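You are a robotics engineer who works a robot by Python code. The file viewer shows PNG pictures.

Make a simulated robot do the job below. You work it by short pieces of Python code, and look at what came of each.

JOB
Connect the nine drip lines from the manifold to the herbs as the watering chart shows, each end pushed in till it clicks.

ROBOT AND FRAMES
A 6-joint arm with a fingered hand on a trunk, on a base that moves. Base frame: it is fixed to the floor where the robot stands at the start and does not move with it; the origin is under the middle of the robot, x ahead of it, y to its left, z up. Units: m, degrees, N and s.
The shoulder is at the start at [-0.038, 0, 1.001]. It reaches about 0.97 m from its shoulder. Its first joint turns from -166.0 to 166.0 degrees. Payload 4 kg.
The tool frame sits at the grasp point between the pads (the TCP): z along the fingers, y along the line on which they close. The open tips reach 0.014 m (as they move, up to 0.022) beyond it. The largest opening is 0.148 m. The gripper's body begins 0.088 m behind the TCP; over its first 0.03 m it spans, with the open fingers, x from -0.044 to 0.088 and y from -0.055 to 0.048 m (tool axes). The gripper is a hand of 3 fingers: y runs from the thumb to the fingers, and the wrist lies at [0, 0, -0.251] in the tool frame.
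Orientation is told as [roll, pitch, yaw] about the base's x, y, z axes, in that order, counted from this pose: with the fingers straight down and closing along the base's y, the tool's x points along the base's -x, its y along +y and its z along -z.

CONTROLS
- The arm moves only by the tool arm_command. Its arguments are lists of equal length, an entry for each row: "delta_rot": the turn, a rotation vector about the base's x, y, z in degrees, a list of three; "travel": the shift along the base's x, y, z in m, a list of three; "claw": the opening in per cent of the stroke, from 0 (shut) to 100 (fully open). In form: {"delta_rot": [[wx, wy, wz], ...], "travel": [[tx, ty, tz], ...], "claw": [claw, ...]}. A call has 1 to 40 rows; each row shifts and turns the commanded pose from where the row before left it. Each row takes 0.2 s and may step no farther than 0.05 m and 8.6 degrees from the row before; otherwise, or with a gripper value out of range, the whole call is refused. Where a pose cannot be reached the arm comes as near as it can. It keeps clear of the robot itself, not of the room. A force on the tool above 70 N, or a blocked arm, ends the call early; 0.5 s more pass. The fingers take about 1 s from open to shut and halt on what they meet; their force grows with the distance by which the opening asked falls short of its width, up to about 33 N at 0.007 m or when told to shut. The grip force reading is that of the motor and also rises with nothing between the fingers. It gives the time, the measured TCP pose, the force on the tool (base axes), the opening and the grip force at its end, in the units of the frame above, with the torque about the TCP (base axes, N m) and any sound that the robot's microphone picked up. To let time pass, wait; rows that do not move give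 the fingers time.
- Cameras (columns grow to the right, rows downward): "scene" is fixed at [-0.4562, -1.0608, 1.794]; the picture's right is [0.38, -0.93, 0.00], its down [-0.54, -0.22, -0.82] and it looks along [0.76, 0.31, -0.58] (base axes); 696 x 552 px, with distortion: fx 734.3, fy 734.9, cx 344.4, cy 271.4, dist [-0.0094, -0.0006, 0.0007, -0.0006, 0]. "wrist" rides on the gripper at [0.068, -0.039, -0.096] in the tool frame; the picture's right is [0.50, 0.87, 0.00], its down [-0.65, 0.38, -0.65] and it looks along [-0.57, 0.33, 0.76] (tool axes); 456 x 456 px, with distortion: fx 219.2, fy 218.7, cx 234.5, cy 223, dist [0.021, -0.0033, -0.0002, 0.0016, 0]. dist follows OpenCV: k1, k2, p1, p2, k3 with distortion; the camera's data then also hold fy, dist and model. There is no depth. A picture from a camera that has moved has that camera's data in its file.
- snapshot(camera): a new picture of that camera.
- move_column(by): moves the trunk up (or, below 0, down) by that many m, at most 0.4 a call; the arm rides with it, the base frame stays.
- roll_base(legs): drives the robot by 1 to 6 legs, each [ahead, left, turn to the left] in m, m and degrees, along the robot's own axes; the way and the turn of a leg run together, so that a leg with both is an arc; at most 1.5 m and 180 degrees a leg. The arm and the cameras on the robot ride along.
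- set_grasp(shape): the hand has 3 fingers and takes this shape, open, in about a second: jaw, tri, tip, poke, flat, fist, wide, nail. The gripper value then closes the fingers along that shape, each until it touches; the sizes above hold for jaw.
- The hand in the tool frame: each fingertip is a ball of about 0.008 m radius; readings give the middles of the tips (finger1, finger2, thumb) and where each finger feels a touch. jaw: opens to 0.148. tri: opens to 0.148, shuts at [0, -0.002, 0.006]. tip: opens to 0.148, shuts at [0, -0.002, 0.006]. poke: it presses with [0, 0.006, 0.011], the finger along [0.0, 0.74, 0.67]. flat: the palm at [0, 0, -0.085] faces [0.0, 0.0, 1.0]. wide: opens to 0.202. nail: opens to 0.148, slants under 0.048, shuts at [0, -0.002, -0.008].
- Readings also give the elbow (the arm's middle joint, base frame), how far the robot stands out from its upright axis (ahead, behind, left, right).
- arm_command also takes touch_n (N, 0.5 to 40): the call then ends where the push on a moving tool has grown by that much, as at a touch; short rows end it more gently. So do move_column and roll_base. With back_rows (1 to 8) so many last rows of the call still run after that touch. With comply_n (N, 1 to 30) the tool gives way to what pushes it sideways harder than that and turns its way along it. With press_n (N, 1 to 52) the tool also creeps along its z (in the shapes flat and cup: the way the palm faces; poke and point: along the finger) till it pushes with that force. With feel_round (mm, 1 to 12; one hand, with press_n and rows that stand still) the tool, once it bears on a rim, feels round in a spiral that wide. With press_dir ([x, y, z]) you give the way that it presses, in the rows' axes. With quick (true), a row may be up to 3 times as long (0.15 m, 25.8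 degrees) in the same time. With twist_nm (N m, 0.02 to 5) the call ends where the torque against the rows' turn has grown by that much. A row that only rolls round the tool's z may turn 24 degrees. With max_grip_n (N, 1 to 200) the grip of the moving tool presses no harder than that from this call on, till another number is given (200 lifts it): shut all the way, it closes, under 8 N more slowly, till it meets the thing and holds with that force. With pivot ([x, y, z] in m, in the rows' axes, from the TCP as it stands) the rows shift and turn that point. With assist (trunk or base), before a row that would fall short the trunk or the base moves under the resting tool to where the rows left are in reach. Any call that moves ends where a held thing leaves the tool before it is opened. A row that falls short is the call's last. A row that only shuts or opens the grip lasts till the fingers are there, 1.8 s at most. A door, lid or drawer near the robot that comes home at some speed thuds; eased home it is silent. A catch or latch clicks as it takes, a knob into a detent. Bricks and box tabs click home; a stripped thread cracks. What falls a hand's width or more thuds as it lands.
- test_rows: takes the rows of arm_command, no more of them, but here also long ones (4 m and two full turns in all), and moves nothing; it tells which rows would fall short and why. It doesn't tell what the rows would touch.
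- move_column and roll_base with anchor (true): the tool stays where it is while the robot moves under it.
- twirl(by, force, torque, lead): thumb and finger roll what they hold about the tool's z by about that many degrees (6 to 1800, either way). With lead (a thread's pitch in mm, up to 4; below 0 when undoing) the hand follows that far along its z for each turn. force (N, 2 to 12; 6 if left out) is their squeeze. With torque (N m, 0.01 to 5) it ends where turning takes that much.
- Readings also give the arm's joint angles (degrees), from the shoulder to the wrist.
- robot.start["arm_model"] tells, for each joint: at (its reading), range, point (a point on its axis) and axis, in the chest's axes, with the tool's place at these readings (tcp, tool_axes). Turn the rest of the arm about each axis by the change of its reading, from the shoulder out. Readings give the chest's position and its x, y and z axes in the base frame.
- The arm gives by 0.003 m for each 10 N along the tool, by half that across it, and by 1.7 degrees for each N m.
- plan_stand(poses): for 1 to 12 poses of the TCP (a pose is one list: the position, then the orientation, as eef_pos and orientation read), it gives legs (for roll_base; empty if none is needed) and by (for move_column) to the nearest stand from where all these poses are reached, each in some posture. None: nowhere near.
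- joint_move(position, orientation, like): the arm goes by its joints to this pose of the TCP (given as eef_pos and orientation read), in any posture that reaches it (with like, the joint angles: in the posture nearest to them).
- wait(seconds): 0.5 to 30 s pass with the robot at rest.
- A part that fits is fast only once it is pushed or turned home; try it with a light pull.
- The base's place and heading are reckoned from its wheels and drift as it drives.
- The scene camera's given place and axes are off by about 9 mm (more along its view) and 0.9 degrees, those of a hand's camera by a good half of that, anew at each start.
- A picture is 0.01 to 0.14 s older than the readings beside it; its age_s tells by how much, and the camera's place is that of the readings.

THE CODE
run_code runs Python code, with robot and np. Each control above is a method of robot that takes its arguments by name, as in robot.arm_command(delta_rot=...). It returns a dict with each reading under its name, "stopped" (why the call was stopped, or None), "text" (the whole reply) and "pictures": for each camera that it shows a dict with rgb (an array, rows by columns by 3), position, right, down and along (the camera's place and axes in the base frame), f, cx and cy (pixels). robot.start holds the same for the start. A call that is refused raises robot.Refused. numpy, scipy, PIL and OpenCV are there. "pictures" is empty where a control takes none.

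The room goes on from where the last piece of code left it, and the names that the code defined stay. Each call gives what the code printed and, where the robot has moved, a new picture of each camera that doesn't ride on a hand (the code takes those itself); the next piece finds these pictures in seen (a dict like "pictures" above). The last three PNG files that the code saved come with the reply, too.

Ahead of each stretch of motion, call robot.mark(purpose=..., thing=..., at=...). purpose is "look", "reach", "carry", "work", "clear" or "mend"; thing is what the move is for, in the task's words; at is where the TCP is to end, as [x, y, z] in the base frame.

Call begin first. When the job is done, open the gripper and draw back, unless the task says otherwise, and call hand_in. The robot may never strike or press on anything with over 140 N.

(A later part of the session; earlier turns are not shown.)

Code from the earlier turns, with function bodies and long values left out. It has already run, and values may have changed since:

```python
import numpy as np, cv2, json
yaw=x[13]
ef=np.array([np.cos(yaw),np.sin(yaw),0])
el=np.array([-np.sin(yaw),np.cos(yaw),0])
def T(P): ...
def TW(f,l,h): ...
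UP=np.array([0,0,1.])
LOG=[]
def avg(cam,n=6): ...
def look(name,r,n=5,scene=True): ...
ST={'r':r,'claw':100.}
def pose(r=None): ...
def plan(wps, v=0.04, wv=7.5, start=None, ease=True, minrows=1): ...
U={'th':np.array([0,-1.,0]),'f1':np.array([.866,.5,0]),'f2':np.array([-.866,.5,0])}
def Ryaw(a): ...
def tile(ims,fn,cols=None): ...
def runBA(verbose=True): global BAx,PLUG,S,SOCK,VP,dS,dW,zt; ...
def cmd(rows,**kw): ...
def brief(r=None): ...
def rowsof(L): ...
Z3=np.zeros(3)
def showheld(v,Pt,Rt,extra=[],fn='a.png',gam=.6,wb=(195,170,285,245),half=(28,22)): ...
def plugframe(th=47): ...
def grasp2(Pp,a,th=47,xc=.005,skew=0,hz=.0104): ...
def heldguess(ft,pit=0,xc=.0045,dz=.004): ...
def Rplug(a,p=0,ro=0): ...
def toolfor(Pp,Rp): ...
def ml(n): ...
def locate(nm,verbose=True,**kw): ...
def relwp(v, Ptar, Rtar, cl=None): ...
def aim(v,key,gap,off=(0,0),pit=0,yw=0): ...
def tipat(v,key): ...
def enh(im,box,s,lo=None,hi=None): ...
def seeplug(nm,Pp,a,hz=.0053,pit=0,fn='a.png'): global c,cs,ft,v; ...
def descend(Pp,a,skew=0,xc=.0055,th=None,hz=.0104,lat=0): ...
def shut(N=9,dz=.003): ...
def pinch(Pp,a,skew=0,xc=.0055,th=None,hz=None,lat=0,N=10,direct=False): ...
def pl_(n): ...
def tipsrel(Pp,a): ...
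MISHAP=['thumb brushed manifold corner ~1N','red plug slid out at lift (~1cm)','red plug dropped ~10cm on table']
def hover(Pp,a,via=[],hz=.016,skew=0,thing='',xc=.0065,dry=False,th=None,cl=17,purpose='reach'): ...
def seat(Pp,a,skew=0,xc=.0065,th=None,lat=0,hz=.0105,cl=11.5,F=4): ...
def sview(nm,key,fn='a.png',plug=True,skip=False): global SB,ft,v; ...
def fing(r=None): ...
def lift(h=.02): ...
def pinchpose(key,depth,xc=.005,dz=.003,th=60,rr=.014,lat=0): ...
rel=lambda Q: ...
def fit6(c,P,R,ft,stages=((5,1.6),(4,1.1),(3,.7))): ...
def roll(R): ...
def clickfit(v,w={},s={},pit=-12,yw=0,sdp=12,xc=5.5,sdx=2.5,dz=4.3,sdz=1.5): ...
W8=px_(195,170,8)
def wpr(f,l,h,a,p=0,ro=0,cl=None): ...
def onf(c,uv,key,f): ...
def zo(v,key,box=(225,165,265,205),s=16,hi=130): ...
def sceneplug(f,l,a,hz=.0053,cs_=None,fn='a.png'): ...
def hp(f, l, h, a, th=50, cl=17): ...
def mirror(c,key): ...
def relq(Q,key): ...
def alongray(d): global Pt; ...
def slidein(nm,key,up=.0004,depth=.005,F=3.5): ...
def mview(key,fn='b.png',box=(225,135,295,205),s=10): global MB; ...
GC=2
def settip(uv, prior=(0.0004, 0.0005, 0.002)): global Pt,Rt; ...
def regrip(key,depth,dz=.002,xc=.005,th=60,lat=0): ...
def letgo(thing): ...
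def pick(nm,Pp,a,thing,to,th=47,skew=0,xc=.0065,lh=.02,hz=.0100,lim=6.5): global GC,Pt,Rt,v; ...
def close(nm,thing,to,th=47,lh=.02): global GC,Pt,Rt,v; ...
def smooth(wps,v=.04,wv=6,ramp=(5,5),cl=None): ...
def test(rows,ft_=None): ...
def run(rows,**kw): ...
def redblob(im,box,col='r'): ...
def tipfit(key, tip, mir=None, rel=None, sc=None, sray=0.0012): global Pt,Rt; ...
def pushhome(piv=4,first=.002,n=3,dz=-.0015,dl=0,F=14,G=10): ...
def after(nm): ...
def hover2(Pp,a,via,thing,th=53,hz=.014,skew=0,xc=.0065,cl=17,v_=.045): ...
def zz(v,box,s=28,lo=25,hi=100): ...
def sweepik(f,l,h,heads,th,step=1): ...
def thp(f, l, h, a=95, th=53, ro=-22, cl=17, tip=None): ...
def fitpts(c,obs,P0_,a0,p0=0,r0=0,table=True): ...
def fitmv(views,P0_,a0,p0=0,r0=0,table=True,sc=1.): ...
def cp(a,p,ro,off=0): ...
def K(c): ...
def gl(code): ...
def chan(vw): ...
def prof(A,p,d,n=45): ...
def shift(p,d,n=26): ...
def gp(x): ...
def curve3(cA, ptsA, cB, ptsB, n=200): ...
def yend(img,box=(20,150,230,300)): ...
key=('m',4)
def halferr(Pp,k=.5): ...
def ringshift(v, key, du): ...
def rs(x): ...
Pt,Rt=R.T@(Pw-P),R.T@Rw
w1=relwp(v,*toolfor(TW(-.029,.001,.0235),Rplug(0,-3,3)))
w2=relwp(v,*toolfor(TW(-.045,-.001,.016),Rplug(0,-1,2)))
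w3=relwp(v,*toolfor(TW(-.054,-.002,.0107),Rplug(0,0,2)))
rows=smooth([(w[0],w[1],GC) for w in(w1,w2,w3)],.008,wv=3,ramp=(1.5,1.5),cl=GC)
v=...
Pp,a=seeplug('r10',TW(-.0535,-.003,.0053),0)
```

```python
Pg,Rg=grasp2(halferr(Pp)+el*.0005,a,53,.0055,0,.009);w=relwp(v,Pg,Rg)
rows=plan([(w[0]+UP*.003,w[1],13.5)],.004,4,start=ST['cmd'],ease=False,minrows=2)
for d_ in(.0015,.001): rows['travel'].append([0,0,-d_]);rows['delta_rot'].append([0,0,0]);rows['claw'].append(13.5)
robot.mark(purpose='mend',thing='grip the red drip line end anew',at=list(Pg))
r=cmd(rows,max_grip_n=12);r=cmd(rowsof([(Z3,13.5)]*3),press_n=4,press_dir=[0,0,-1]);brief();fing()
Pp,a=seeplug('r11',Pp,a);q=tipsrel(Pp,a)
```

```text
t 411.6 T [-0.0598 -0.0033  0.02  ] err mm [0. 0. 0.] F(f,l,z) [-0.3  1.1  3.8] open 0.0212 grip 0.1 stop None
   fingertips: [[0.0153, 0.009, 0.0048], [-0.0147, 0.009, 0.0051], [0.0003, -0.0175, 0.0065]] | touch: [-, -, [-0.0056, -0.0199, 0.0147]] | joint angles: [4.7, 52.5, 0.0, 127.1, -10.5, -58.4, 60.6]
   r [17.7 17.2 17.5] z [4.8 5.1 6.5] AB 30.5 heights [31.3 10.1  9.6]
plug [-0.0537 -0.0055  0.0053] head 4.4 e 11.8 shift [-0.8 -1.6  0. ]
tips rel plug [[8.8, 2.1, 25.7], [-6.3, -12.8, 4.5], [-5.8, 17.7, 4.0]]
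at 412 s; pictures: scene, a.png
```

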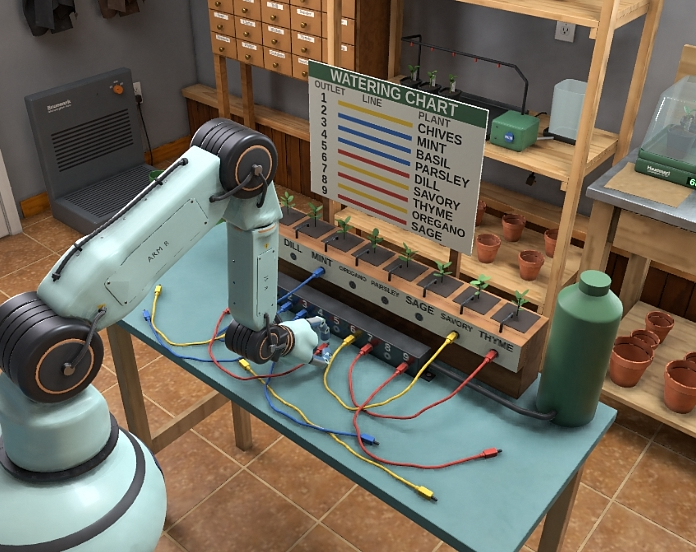

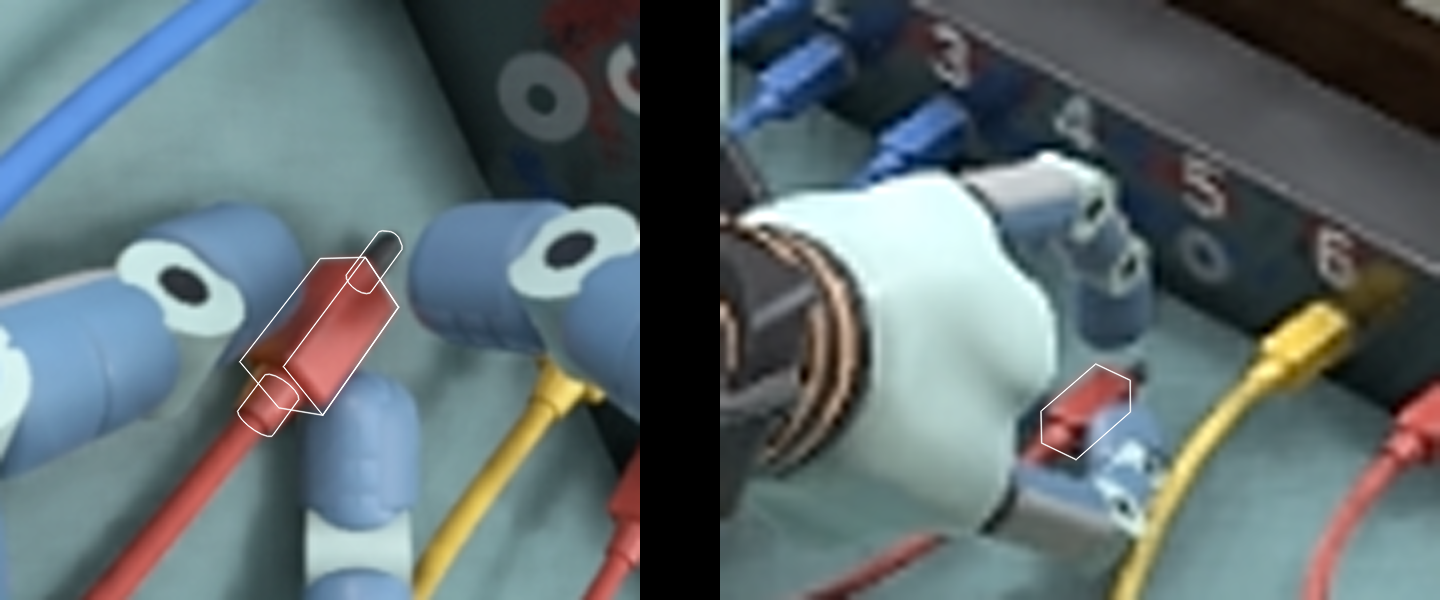

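```python
close('r12','red drip line to outlet 5',key,53,lh=.021);locate('r12',verbose=False);mview(key,box=(225,115,305,205),s=8)
```

```text
t 413.3 T [-0.0608 -0.0033  0.0192] err mm [-1.   0.3  1.4] F(f,l,z) [-0.6 -0.2  2.4] open 0.0107 grip 3.9 stop None
   fingertips: [[0.006, 0.0047, 0.0027], [-0.0107, 0.0081, 0.0056], [0.0004, -0.0118, 0.0056]] | touch: [-, [-0.0092, 0.0029, 0.0072], [-0.0028, -0.0089, 0.0081]] | joint angles: [4.6, 52.9, 0.0, 127.0, -10.2, -58.6, 60.4]
   r [ 7.5 13.4 11.8] z [2.7 5.6 5.6] AB 22.8 heights [23.6 11.5 11.6]
t 414.6 T [-0.061  -0.0031  0.0387] err mm [-1.1  0.5 -0.1] F(f,l,z) [-0.2  1.   0.2] open 0.0118 grip 3.3 stop None
   fingertips: [[0.0082, 0.0039, 0.0039], [-0.0116, 0.0075, 0.0064], [0.0, -0.013, 0.0064]] | touch: [-, [-0.0085, 0.0029, 0.0058], [-0.0031, -0.007, 0.006]] | joint angles: [4.6, 49.5, 0.0, 128.8, -10.4, -57.0, 60.7]
   r [ 9.1 13.8 13. ] z [3.9 6.4 6.4] AB 23.6 heights [43.6 29.7 29.8]
fit e 16.4 [ 0.4567 -0.0121] in hand [ 6.3 -0.2 -3.6] rpy [ 1.2  6.9 -9.1] tips [  2.9   1.4  18.6  -2.1 -12.7   4.9  -5.8  10.5   4.4]
held at [-0.0559 -0.0036  0.0246] head -3.8 pitch -1.0 roll 1.3
Traceback (most recent call last):
  File "code242", line 1, in <module>
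    close('r12','red drip line to outlet 5',key,53,lh=.021);locate('r12',verbose=False);mview(key,box=(225,115,305,205),s=8)
                                                            ~~~~~~^^^^^^^^^^^^^^^^^^^^^
  File "code40", line 8, in locate
    v=VIEWS[nm];v.pop('true',None);P0,R0_=readpose(v);ro=ringobs(nm,maxd=.36,verbose=verbose,**kw);v['ro']=ro
      ~~~~~^^^^
KeyError: 'r12'
at 415 s; pictures: scene, a.png
```

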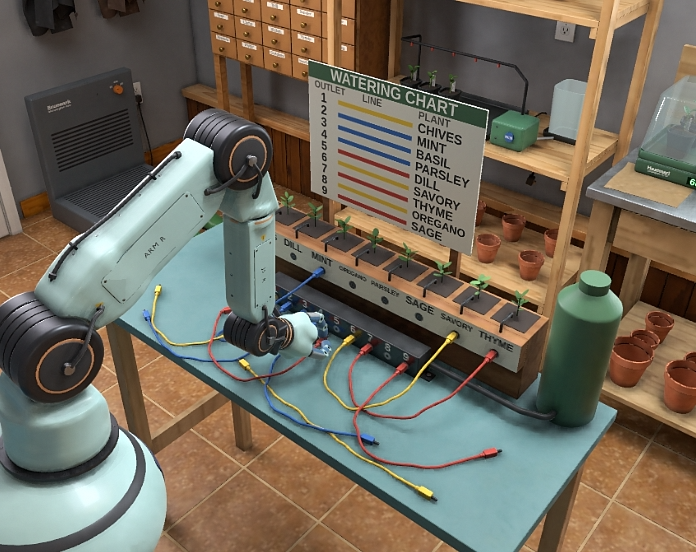

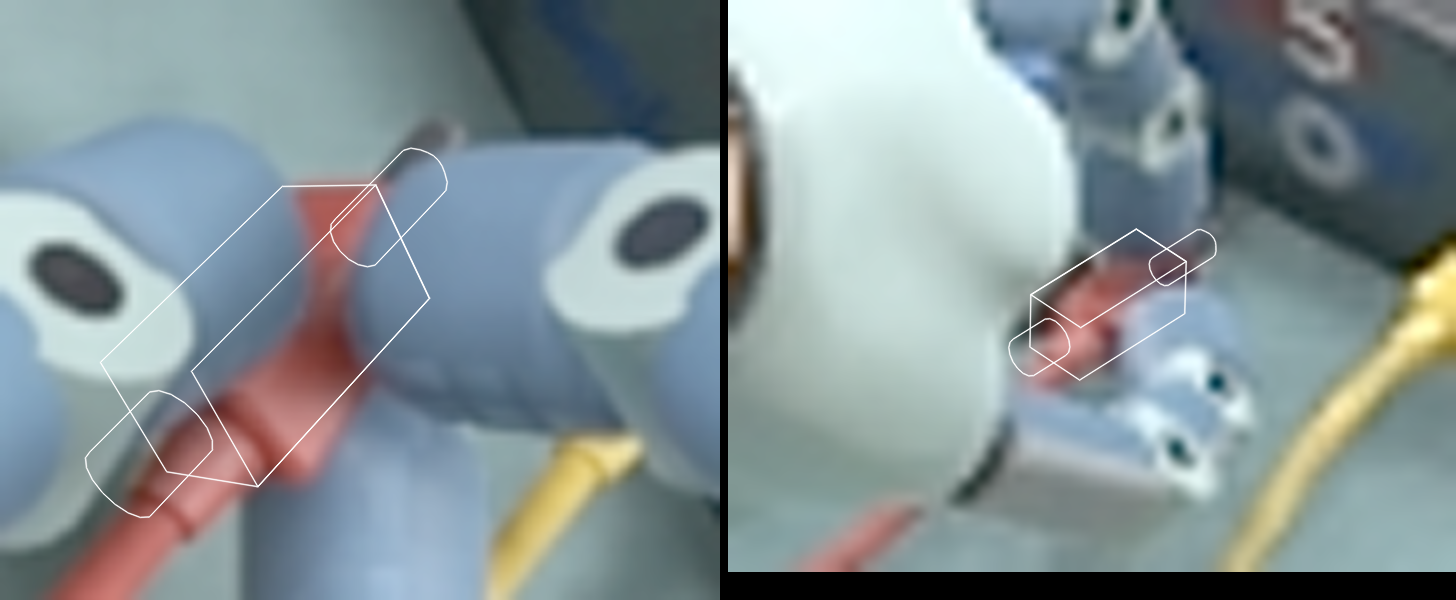

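```python
locate('r12b',verbose=False)
Pt,Rt=clickfit(v,w=dict(tip=W8(440,142),rel=W8(160,520),rrt=W8(308,482),rlt=W8(238,392),flt=W8(378,190)),pit=-3,dz=4.7,sdz=.6)[:2];tipat(v,key)
w=aim(v,key,.007,pit=3)
rows=smooth([(w[0],w[1],GC)],.008,wv=3,ramp=(1.5,2),cl=GC)
for k_,x_ in zip(('travel','delta_rot','claw'),([0,0,0],[0,0,0],GC)): rows[k_].append(x_)
run(rows,max_grip_n=6.5)
sview('r13',key);mview(key)
```

```text
located by 4 rings: shift [-0.2 -0.9  0.4] sd [0.3 0.2 0.3] rot [ 0.02 -0.01  0.01] res 0.3
xc,lat,dz,yaw,pitch,roll [ 5.8 -1.6  4.3  1.5 -3.3 -0.8] res [ 0.1 -0.9 -0.6  0.2 -0.  -0.1 -0.6  0.5  1.5 -1.4 -0.8  0.5 -1.7  0.9  1.1 -1.4]
tip from socket (f,l,h) mm [-31.2  -3.7   5.2]
t 416.1 T [-0.0367  0.0036  0.0332] err mm [-1.2  0.  -0.3] F(f,l,z) [ 0.9 -0.  -0.5] open 0.0118 grip 3.4 stop None
   fingertips: [[0.007, 0.0037, 0.0035], [-0.0116, 0.0075, 0.0064], [0.0, -0.013, 0.0064]] | touch: [-, [-0.0088, 0.0029, 0.0064], [-0.0026, -0.008, 0.0064]] | joint angles: [-0.4, 50.8, 0.0, 124.6, 1.4, -54.5, 60.8]
   r [ 7.9 13.8 13. ] z [3.5 6.4 6.4] AB 23.6 heights [37.5 24.2 24.3]
located by 3 rings: shift [ 0.5 -0.3 -0.1] sd [0.6 0.4 0.3] rot [0.   0.01 0.  ] res 0.3
tip from socket (f,l,h) mm [-6.   0.5  0.2]
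at 416 s; pictures: scene, a.png, b.png
```

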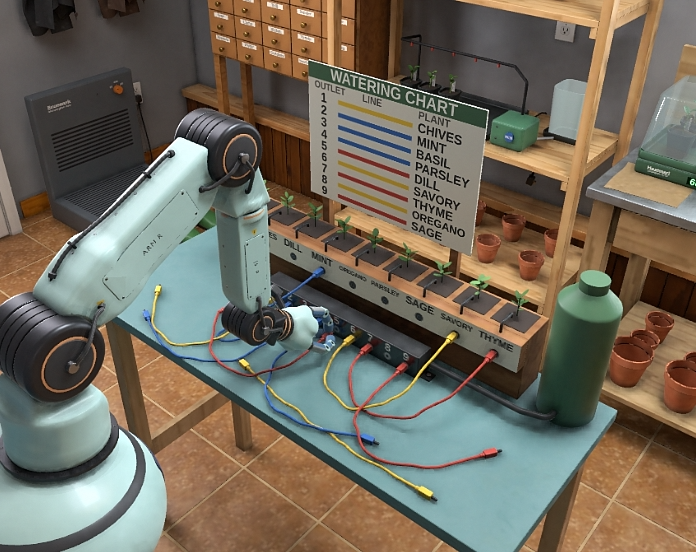

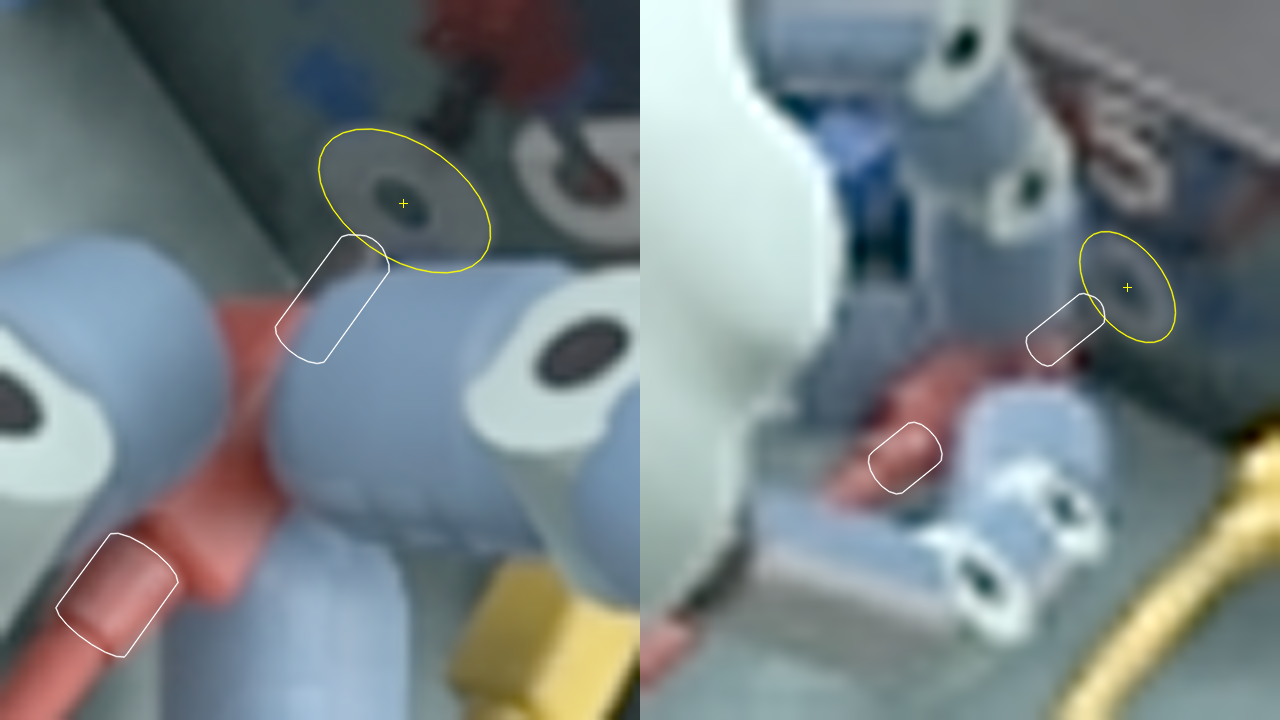

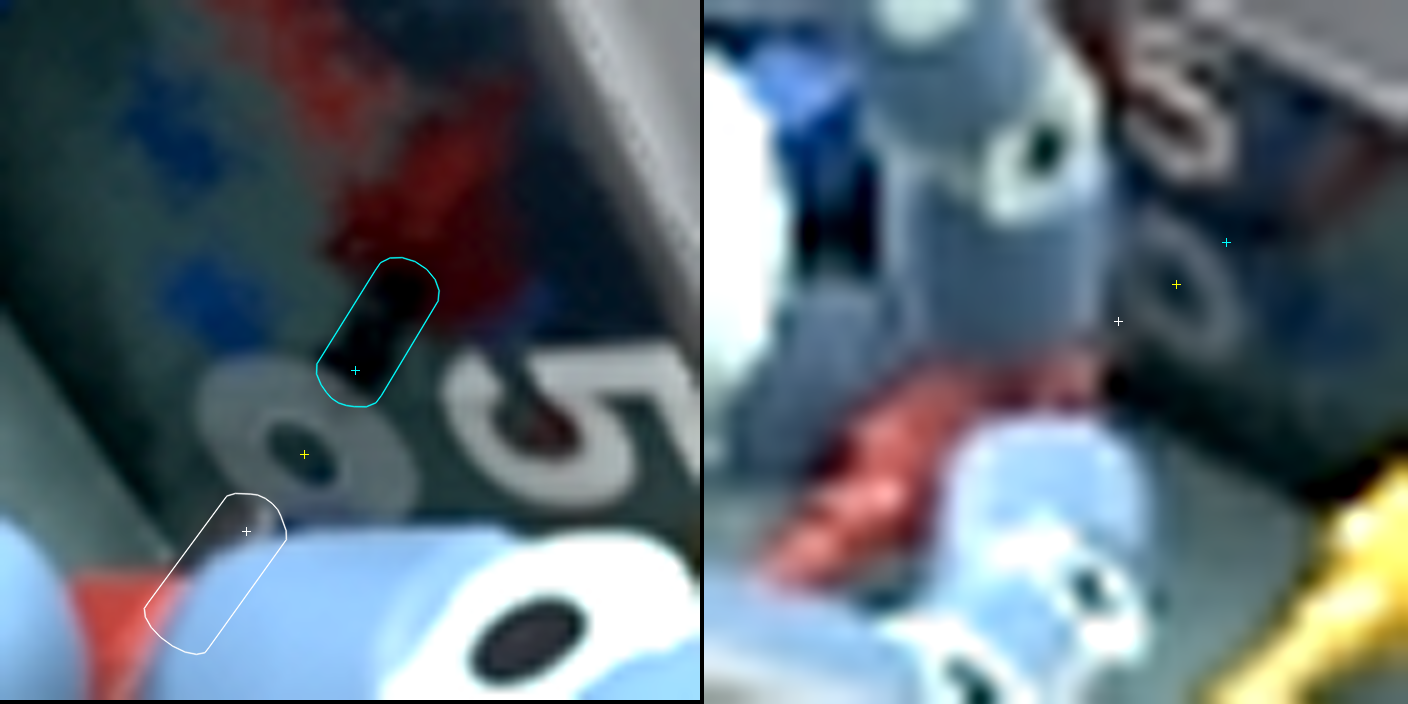

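```python
r=cmd(rowsof([(ef*.0021-UP*.0002-el*.0001,GC)]*2));brief();fing()
sview('r14',key);v['w']=avg('wrist',12);tile([zz(v,(235,168,265,196),s=24,lo=20,hi=105)],'b.png')
```

```text
t 416.8 T [-0.0323  0.0016  0.0325] err mm [-1.5 -1.8 -0.6] F(f,l,z) [-0.2  0.  -0.2] open 0.0118 grip 3.3 stop None
   fingertips: [[0.007, 0.0037, 0.0035], [-0.0116, 0.0075, 0.0064], [0.0, -0.013, 0.0064]] | touch: [-, [-0.0091, 0.0032, 0.0068], [-0.0029, -0.0081, 0.0063]] | joint angles: [-0.3, 51.0, 0.0, 123.8, 1.3, -53.9, 60.7]
   r [ 7.9 13.8 13. ] z [3.5 6.4 6.4] AB 23.6 heights [36.8 23.5 23.6]
located by 3 rings: shift [-0.3 -0.2 -0.2] sd [0.6 0.4 0.3] rot [-0.04  0.01 -0.03] res 0.2
tip from socket (f,l,h) mm [-2.2 -0.4 -0.9]
at 417 s; pictures: scene, a.png, b.png
```

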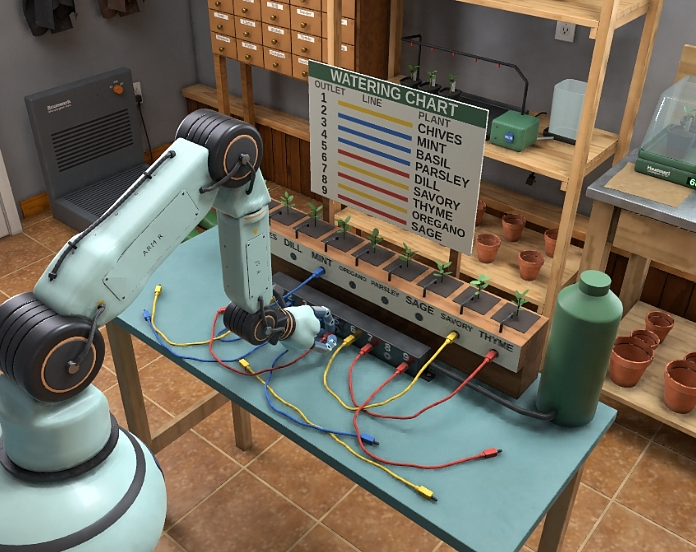

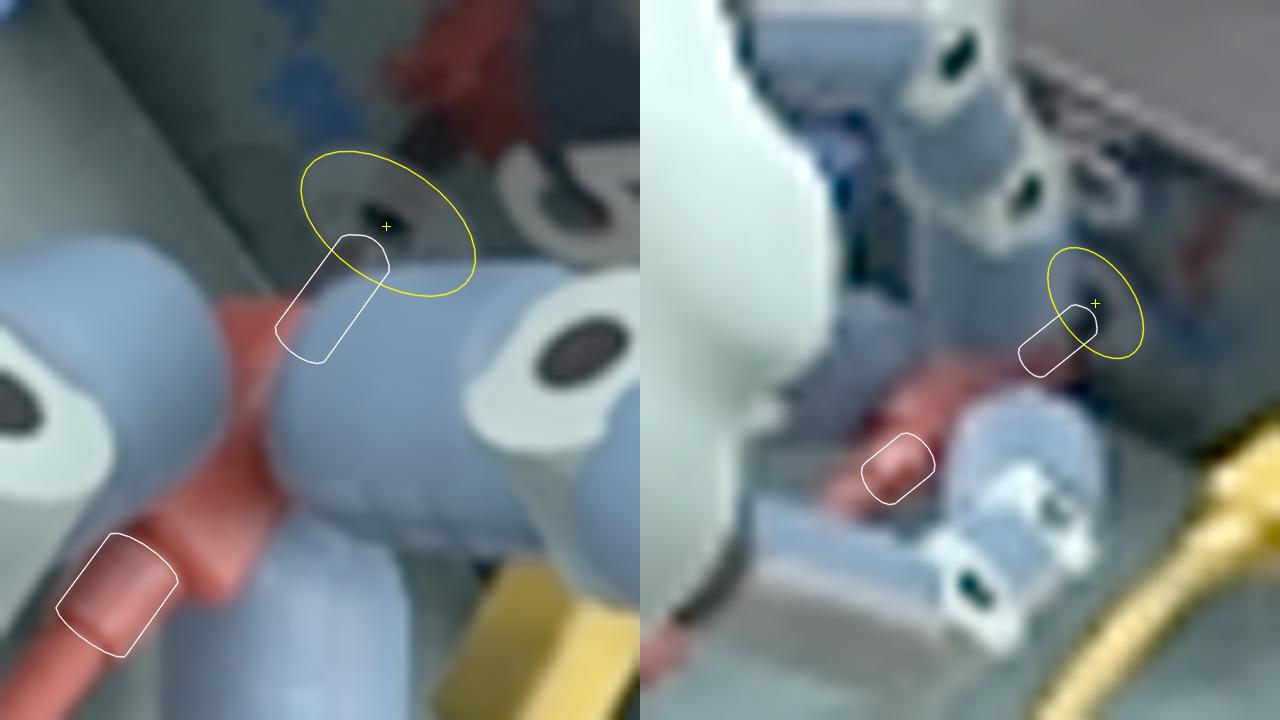

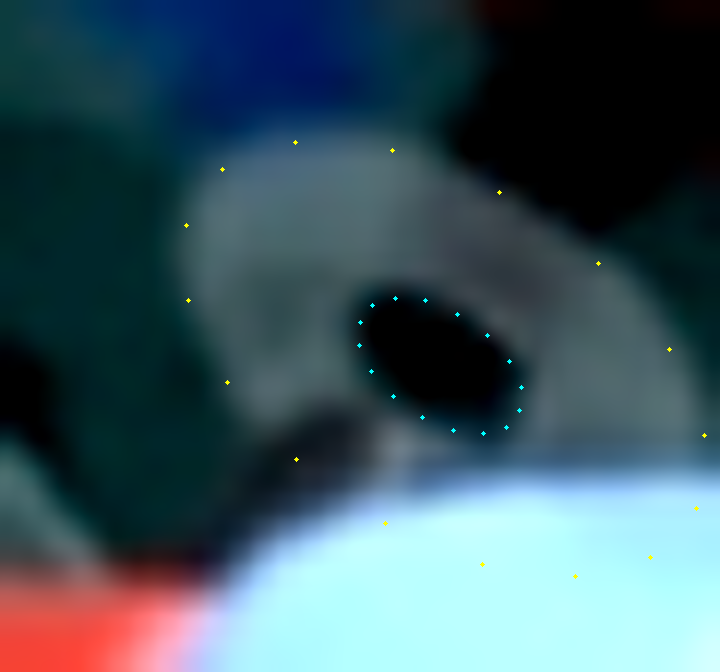

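```python
robot.mark(purpose='work',thing='push red drip line end into outlet 5',at=list(ST['cmd'][0]+ef*.014))
r=cmd(rowsof([(ef*.0015,GC)]*4),touch_n=3);brief();fing()
sview('r15',key,skip=True);v['w']=avg('wrist',12);tile([zz(v,(230,170,260,198),s=24,lo=20,hi=105),enh(v['w']['rgb'],(222,145,278,201),12,lo=10,hi=140)],'b.png')
```

```text
t 418.1 T [-0.0259  0.0023  0.0329] err mm [-1.  -1.3 -0.2] F(f,l,z) [-0.8 -0.1  0.7] open 0.0117 grip 2.8 stop None
   fingertips: [[0.007, 0.0037, 0.0035], [-0.0104, 0.0062, 0.0051], [0.0004, -0.0125, 0.0047]] | touch: [-, [-0.008, 0.0011, 0.0047], [-0.0023, -0.0091, 0.0056]] | joint angles: [-0.3, 51.1, 0.0, 122.8, 1.3, -52.9, 60.7]
   r [ 7.9 12.1 12.5] z [3.5 5.1 4.7] AB 21.6 heights [37.2 25.  25.5]
located by 3 rings: shift [-0.2 -0.6  0.2] sd [0.5 0.4 0.2] rot [-0.03  0.   -0.03] res 0.3
tip from socket (f,l,h) mm [ 4.  -0.4 -0.5]
at 419 s; pictures: scene, a.png, b.png
```

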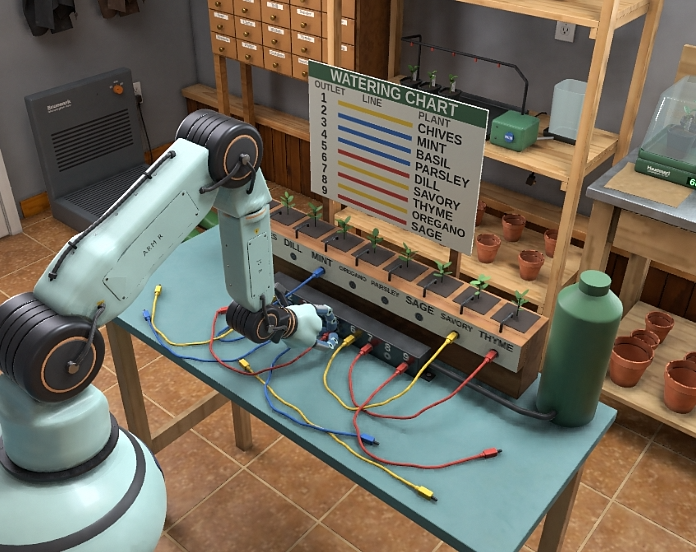

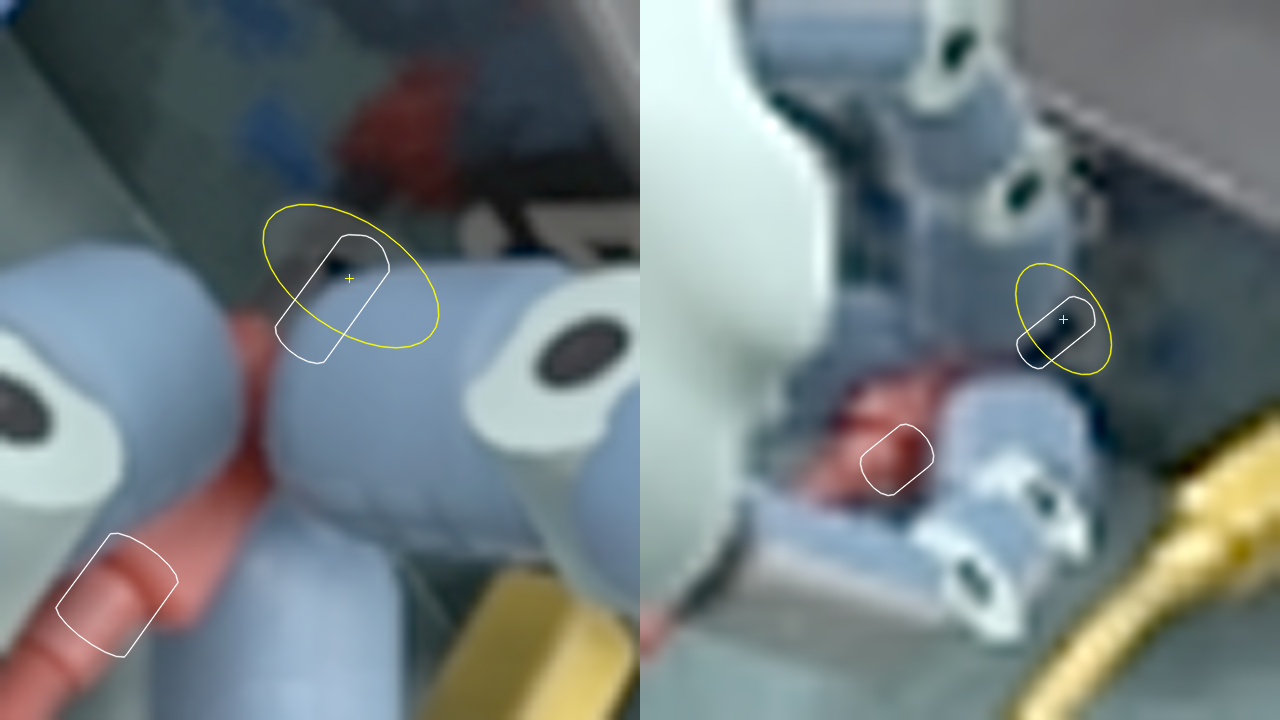

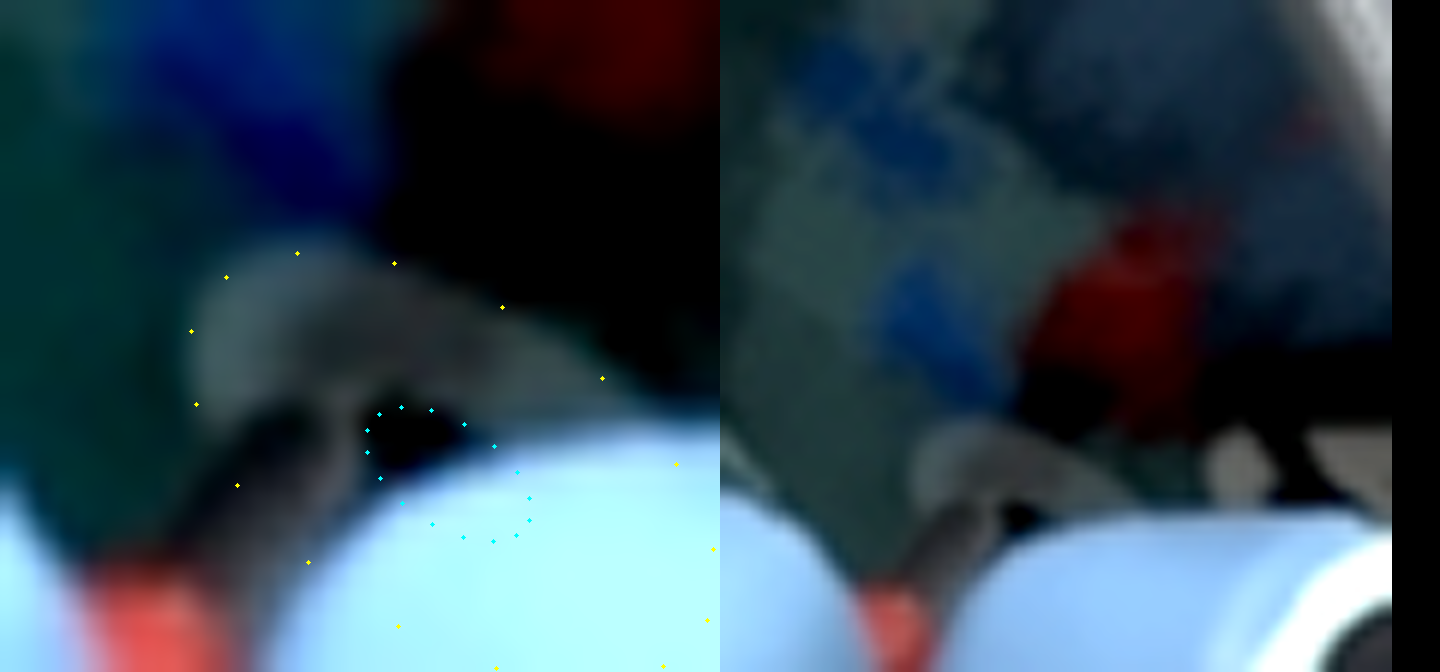

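```python
prev=None
for i,L_ in enumerate(LOG):
    if 'fingertips' not in L_: continue
    f=np.array(L_['fingertips'])*1e3;P_,R_=pose(L_);h=T(P_)[2];th_=np.degrees(np.arccos(-R_[2,2]))
    tch=L_['text'].split('touch: ')[1].split('\n')[0] if 'touch: ' in L_['text'] else ''
    row=(L_['time'],round(th_),L_['opening'],L_['gripper_force'],np.array([f[0,:2]@U['f1'][:2],np.hypot(*f[1,:2]),np.hypot(*f[2,:2])]).round(1).tolist(),round(h,4),'C free' if tch.startswith('[-') and not tch.startswith('[[') else ('C touch' if tch else 'none'))
    if prev and prev[5]<.024 and h>.03 and prev[3]>1.5 and row[3]>.5: print(prev,'\n    ->',row)
    prev=row
```

```text
(78.0, 50, 0.0064, 5.5, [3.5, 14.5, 12.5], np.float64(0.0217), 'C touch') 
    -> (79.3, 50, 0.0071, 7.4, [0.9, 14.0, 11.5], np.float64(0.031), 'C touch')
(90.1, 51, 0.0084, 11.9, [5.2, 12.4, 11.5], np.float64(0.0181), 'C touch') 
    -> (91.4, 50, 0.0086, 8.5, [3.0, 13.1, 11.5], np.float64(0.0378), 'C touch')
(106.9, 50, 0.0132, 14.5, [3.6, 13.5, 11.5], np.float64(0.0189), 'C touch') 
    -> (108.2, 50, 0.0123, 5.7, [7.3, 13.0, 12.6], np.float64(0.0376), 'C free')
(144.7, 38, 0.0209, 5.5, [10.9, 13.2, 15.3], np.float64(0.0211), 'C free') 
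    -> (146.0, 38, 0.0172, 5.6, [8.1, 13.2, 15.0], np.float64(0.0381), 'C touch')
(167.2, 47, 0.0134, 10.1, [5.2, 13.3, 12.6], np.float64(0.0187), 'C touch') 
    -> (168.5, 47, 0.0104, 3.1, [6.3, 13.2, 13.0], np.float64(0.0385), 'C free')
(192.5, 43, 0.0139, 7.2, [5.8, 12.2, 13.6], np.float64(0.0189), 'C touch') 
    -> (193.7, 43, 0.0134, 7.2, [5.4, 12.2, 13.6], np.float64(0.0371), 'C free')
(216.1, 46, 0.0145, 6.1, [6.0, 13.6, 12.7], np.float64(0.0176), 'C touch') 
    -> (217.3, 46, 0.0112, 3.1, [9.5, 13.1, 12.4], np.float64(0.0387), 'C free')
(244.0, 53, 0.0088, 5.0, [5.8, 13.7, 12.8], np.float64(0.0187), 'C touch') 
    -> (245.2, 53, 0.0087, 4.9, [5.8, 13.7, 12.8], np.float64(0.0359), 'C touch')
(282.6, 53, 0.0159, 4.9, [9.0, 12.8, 12.3], np.float64(0.0173), 'C free') 
    -> (283.8, 53, 0.0167, 3.7, [12.6, 14.2, 15.6], np.float64(0.0344), 'C free')
(322.1, 52, 0.0108, 4.7, [5.9, 13.2, 13.1], np.float64(0.0191), 'C free') 
    -> (323.3, 52, 0.0102, 2.9, [7.8, 14.6, 12.7], np.float64(0.0359), 'C free')
(347.2, 53, 0.0092, 5.4, [6.6, 13.9, 11.3], np.float64(0.0184), 'C free') 
    -> (348.4, 53, 0.0084, 2.9, [8.8, 13.2, 13.3], np.float64(0.0359), 'C free')
(386.8, 52, 0.0131, 5.2, [6.2, 14.0, 11.8], np.float64(0.0172), 'C free') 
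    -> (388.0, 52, 0.0112, 2.6, [8.9, 14.6, 13.4], np.float64(0.0364), 'C free')
(413.3, 53, 0.0107, 3.9, [7.5, 13.4, 11.8], np.float64(0.0192), 'C free') 
    -> (414.6, 53, 0.0118, 3.3, [9.1, 13.8, 13.0], np.float64(0.0387), 'C free')
at 419 s; pictures: none, as the robot has not moved
```

```python
MISHAP.append('red plug missed outlet 5 a second time (lower rim); set down and regripped')
Pc,Rc_=ST['cmd'];P,R=pose(ST['r']);ft=np.array(ST['r']['fingertips']);ab=(ft[1]+ft[2])/2
def abpose(f,l,h,a,th): 
    Rn=Ryaw(yaw+np.radians(a))@plugframe(th).T;return (TW(f,l,h)-Rn@ab+(Pc-P),Rn@R.T@Rc_,GC)
wps=[(Pc-ef*.005,Rc_,GC),abpose(-.046,.0,.020,0,53),abpose(-.055,0,.0135,0,52)]
rows=smooth(wps,.008,wv=3,ramp=(1.5,1.5),cl=GC)
if test(rows):
    robot.mark(purpose='mend',thing='set the red drip line end down to grip it anew',at=list(wps[-1][0]));run(rows,max_grip_n=5)
    w=abpose(-.059,0,.0145,0,44);rows=plan([(w[0],w[1],13.5)],.003,4,start=ST['cmd'],ease=False)
    rows={k:[x0]+rows[k] for k,x0 in zip(('travel','delta_rot','claw'),([0,0,0],[0,0,0],13.5))};rows['claw']=[13.5]*len(rows['claw'])
    run(rows);Pp,a=seeplug('r16',TW(-.054,-.002,.0053),3);q=tipsrel(Pp,a)
```

```text
rows 6 min [ -1.  51.   0. 123.  -2. -56.  61.] max [  1.  52.   0. 126.   1. -53.  62.] step 1.7 {'man': (12.4, 'f12', 1), 'table': (4.5, 'f22', 6)}
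every row is in reach
t 420.8 T [-0.055   0.0005  0.0199] err mm [-0.5 -0.5 -1.4] F(f,l,z) [ 0.1  0.3 -0.3] open 0.0116 grip 2.9 stop None
   fingertips: [[0.007, 0.0037, 0.0035], [-0.0103, 0.0074, 0.0049], [0.0004, -0.0125, 0.0047]] | touch: [-, [-0.0078, 0.0017, 0.0057], [-0.0017, -0.0089, 0.0057]] | joint angles: [1.3, 52.0, 0.0, 126.5, -2.8, -56.2, 61.7]
   r [ 7.9 12.7 12.5] z [3.5 4.9 4.7] AB 22.6 heights [24.  12.5 12.6]
t 422.6 T [-0.0577  0.      0.0219] err mm [-0.4 -1.  -0.4] F(f,l,z) [ 0.4 -0.7  0.2] open 0.0195 grip 0.1 stop None
   fingertips: [[0.0141, 0.0088, 0.0056], [-0.0148, 0.0092, 0.0041], [0.0007, -0.0185, 0.006]] | joint angles: [1.0, 47.7, 0.0, 124.9, -2.3, -42.1, 61.9]
   r [16.6 17.4 18.5] z [5.6 4.1 6. ] AB 31.8 heights [29.4 12.9 11.9]
plug [-0.0533 -0.0024  0.0053] head 4.3 e 12.6 shift [ 0.7 -0.4  0. ]
tips rel plug [[11.9, 0.3, 23.7], [-8.2, -12.6, 7.3], [-4.6, 19.0, 6.3]]
at 423 s; pictures: scene, a.png
```

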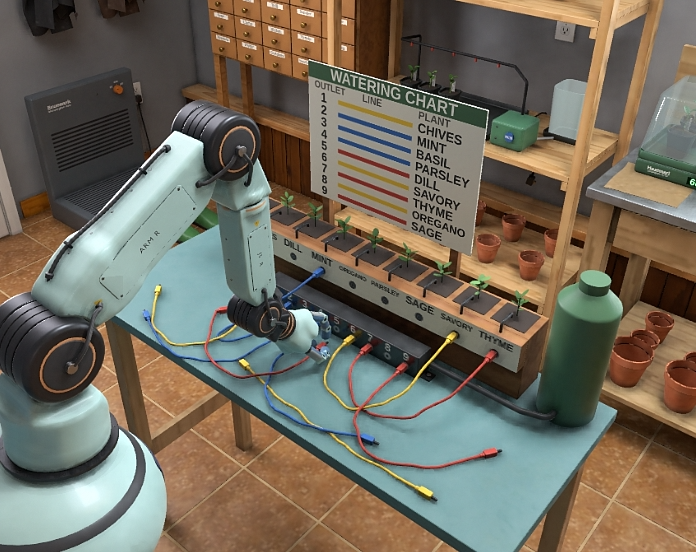

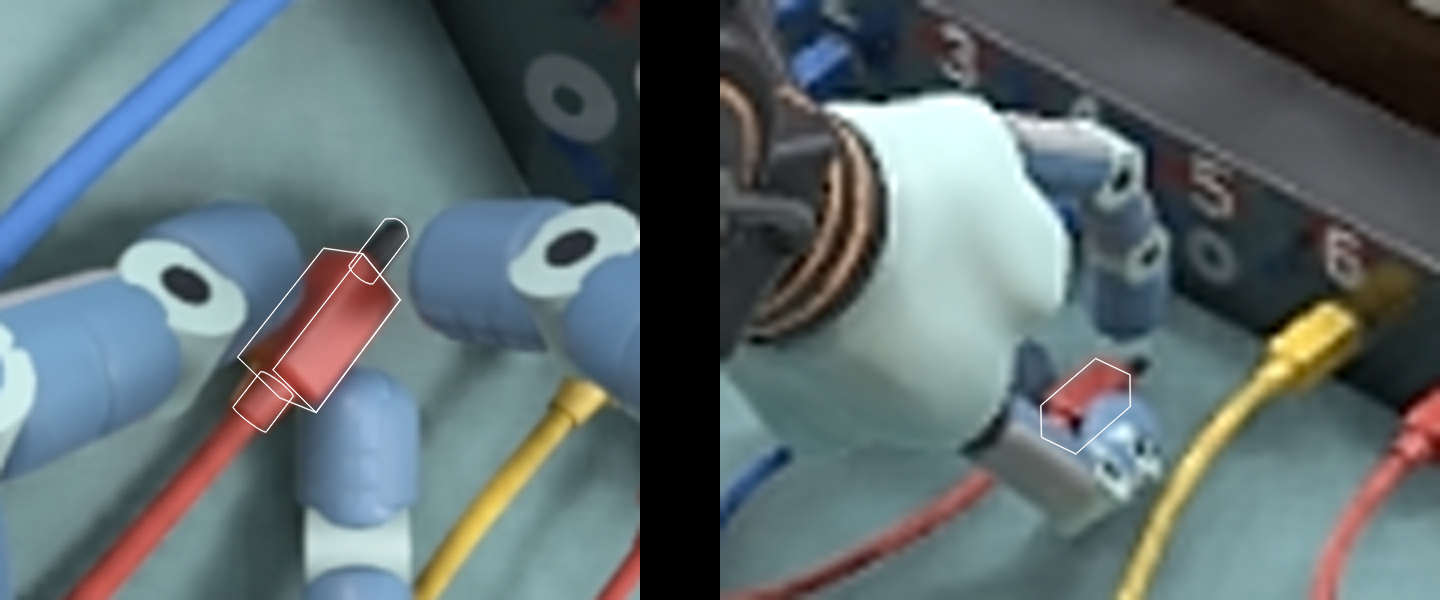

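```python
Pg,Rg=grasp2(halferr(Pp)+el*.001,a,44,.0055,0,.009);w=relwp(v,Pg,Rg)
rows=plan([(w[0]+UP*.0025,w[1],13.5)],.004,4,start=ST['cmd'],ease=False,minrows=2)
for d_ in(.0015,.001): rows['travel'].append([0,0,-d_]);rows['delta_rot'].append([0,0,0]);rows['claw'].append(13.5)
robot.mark(purpose='mend',thing='grip the red drip line end anew',at=list(Pg))
r=cmd(rows,max_grip_n=12);r=cmd(rowsof([(Z3,13.5)]*3),press_n=4,press_dir=[0,0,-1]);brief();fing()
v=look('r17a',ST['r'],n=2,scene=False);q=tipsrel(Pp,a)
def close2(nm,thing,to,th=44,lh=.02,G=6):
    global v,Pt,Rt,GC
    GC=4.5
    r=cmd(rowsof([(-UP*.0008,GC),(-UP*.0008,GC),(-UP*.0006,GC),(Z3,GC),(Z3,GC)]),max_grip_n=5);brief();fing()
    robot.mark(purpose='carry',thing=thing,at=list(SOCK[to]-ef*.03+UP*.01))
    r=lift(lh)
    if r['gripper_force']<4.5:
        GC=2.3;r=cmd(rowsof([(Z3,GC)]*2),max_grip_n=G);brief();fing()
    v=look(nm+'b',ST['r']);globals()['ft']=np.array(r['fingertips'])
    Pt,Rt=heldguess(r['fingertips'],47-th,.006,.0046);showheld(v,Pt,Rt);return True
if q[1:,2].max()<6: close2('r17','red drip line to outlet 5',key,44,lh=.019)
```

```text
t 424.8 T [-0.0573 -0.0018  0.0202] err mm [0. 0. 0.] F(f,l,z) [-0.4  1.3  3.8] open 0.0203 grip 0.1 stop None
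   fingertips: [[0.0141, 0.0088, 0.0056], [-0.0148, 0.0092, 0.0041], [0.0005, -0.0165, 0.006]] | touch: [-, -, [-0.0052, -0.0195, 0.0146]] | joint angles: [3.3, 48.0, 0.0, 124.7, -9.3, -42.4, 62.6]
   r [16.6 17.4 16.5] z [5.6 4.1 6. ] AB 30.0 heights [27.7 11.2 10.8]
tips rel plug [[11.7, -0.4, 22.4], [-7.3, -14.7, 5.9], [-5.5, 15.2, 5.5]]
t 426.7 T [-0.057  -0.0028  0.0183] err mm [ 0.  -1.1  0.3] F(f,l,z) [-0.3  2.5  7.5] open 0.0138 grip 4.8 stop None
   fingertips: [[0.0066, 0.0042, 0.0036], [-0.0118, 0.0084, 0.0054], [0.0008, -0.0114, 0.0059]] | touch: [[0.0027, 0.006, 0.0119], [-0.0091, 0.003, 0.0055], [-0.0046, -0.0109, 0.0096]] | joint angles: [3.4, 48.5, 0.0, 124.4, -9.4, -42.6, 62.7]
   r [ 7.8 14.5 11.4] z [3.6 5.4 5.9] AB 23.5 heights [21.2  9.9 10.8]
t 427.9 T [-0.0575 -0.0018  0.0345] err mm [-0.2  0.  -2.5] F(f,l,z) [-0.  -0.3  0.7] open 0.0133 grip 3.0 stop None
   fingertips: [[0.0066, 0.0042, 0.0036], [-0.0118, 0.0075, 0.0051], [-0.0006, -0.0141, 0.0054]] | touch: [-, [-0.0087, 0.0017, 0.0057], [-0.0027, -0.0096, 0.0051]] | joint angles: [3.3, 45.5, 0.0, 125.7, -9.4, -40.8, 62.8]
   r [ 7.8 14.  14.1] z [3.6 5.1 5.4] AB 24.3 heights [37.3 26.1 25.6]
t 428.5 T [-0.0573 -0.0019  0.0342] err mm [ 0.  -0.1 -2.8] F(f,l,z) [ 0.2 -0.3  0. ] open 0.0132 grip 2.5 stop None
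   fingertips: [[0.0066, 0.0042, 0.0036], [-0.0118, 0.0075, 0.0051], [-0.0006, -0.0141, 0.0054]] | touch: [-, [-0.0093, 0.0021, 0.0059], [-0.0034, -0.0091, 0.0057]] | joint angles: [3.3, 45.5, 0.0, 125.7, -9.4, -40.8, 62.8]
   r [ 7.8 14.  14.1] z [3.6 5.1 5.4] AB 24.3 heights [37.  25.8 25.3]
held at [-0.0529 -0.0022  0.0213] head 4.1 pitch -0.1 roll 0.1
at 429 s; pictures: scene, a.png
```

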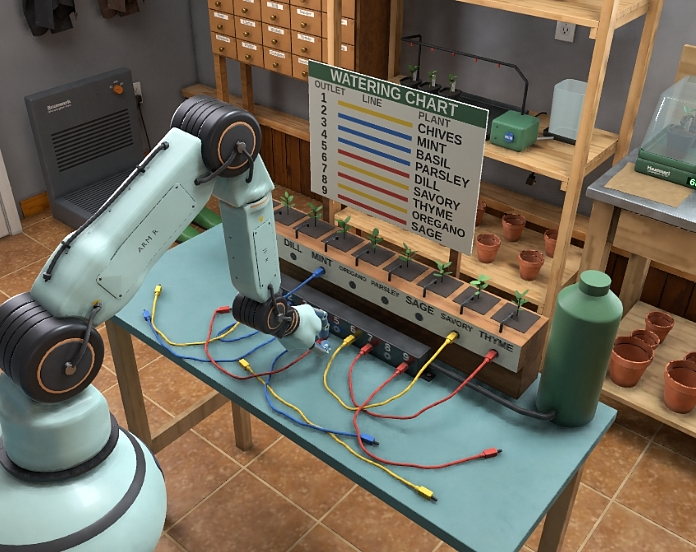

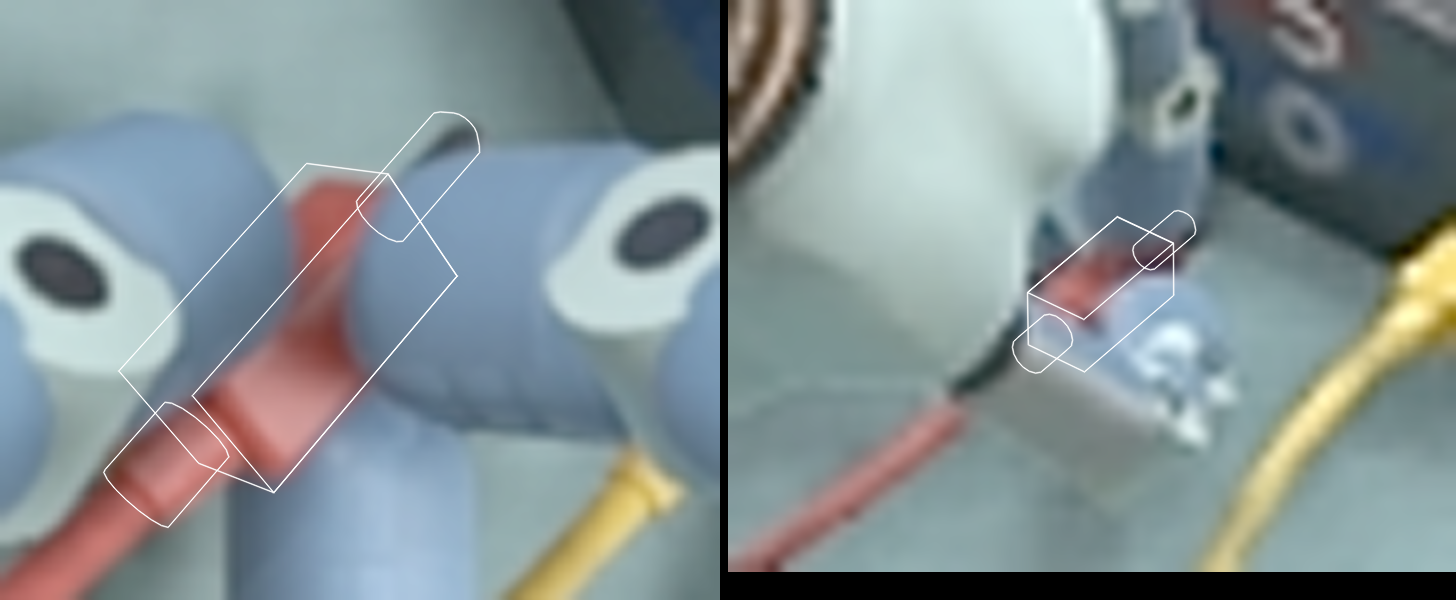

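```python
locate('r17b',verbose=False)
Pt,Rt=clickfit(v,w=dict(tip=W8(457,155),rel=W8(135,492),rrt=W8(283,472),rlt=W8(222,388),flb=W8(318,180)),pit=0,dz=5.,sdz=.6)[:2];alongray(.0005);tipat(v,key)
w=aim(v,key,.0075,pit=4)
rows=smooth([(w[0],w[1],GC)],.008,wv=3,ramp=(1.5,2),cl=GC)
run(rows,max_grip_n=7)
sview('r18',key);v['w']=avg('wrist',12);mview(key)
```

```text
located by 1 rings: shift [ 0.4 -0.9  0.8] sd [0.8 0.9 1.1] rot [-0.01 -0.01 -0.01] res 0.1
xc,lat,dz,yaw,pitch,roll [ 4.8 -1.   4.9 -3.5  0.5  2.5] res [-0.3 -0.1 -0.1 -0.6  0.   0.4 -0.3  0.2  1.5 -0.4 -0.5  1.1 -1.1 -0.4  0.3 -0.6]
tip from socket (f,l,h) mm [-28.6  -4.1  -1.4]
t 429.7 T [-0.0383  0.0021  0.034 ] err mm [-0.6 -0.4 -1.1] F(f,l,z) [-0.   0.4 -0.7] open 0.0132 grip 3.0 stop None
   fingertips: [[0.0066, 0.0042, 0.0036], [-0.0118, 0.0075, 0.0051], [-0.0006, -0.0141, 0.0054]] | touch: [-, [-0.0091, 0.002, 0.0064], [-0.003, -0.0084, 0.0047]] | joint angles: [2.5, 49.2, 0.0, 124.3, -7.0, -49.7, 61.4]
   r [ 7.8 14.  14.1] z [3.6 5.1 5.4] AB 24.3 heights [37.8 25.6 24.9]
located by 2 rings: shift [-0.6 -0.5  0.1] sd [0.7 1.  0.4] rot [ 0.03 -0.02 -0.03] res 0.1
tip from socket (f,l,h) mm [-8.9  0.2  1. ]
at 430 s; pictures: scene, a.png, b.png
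```

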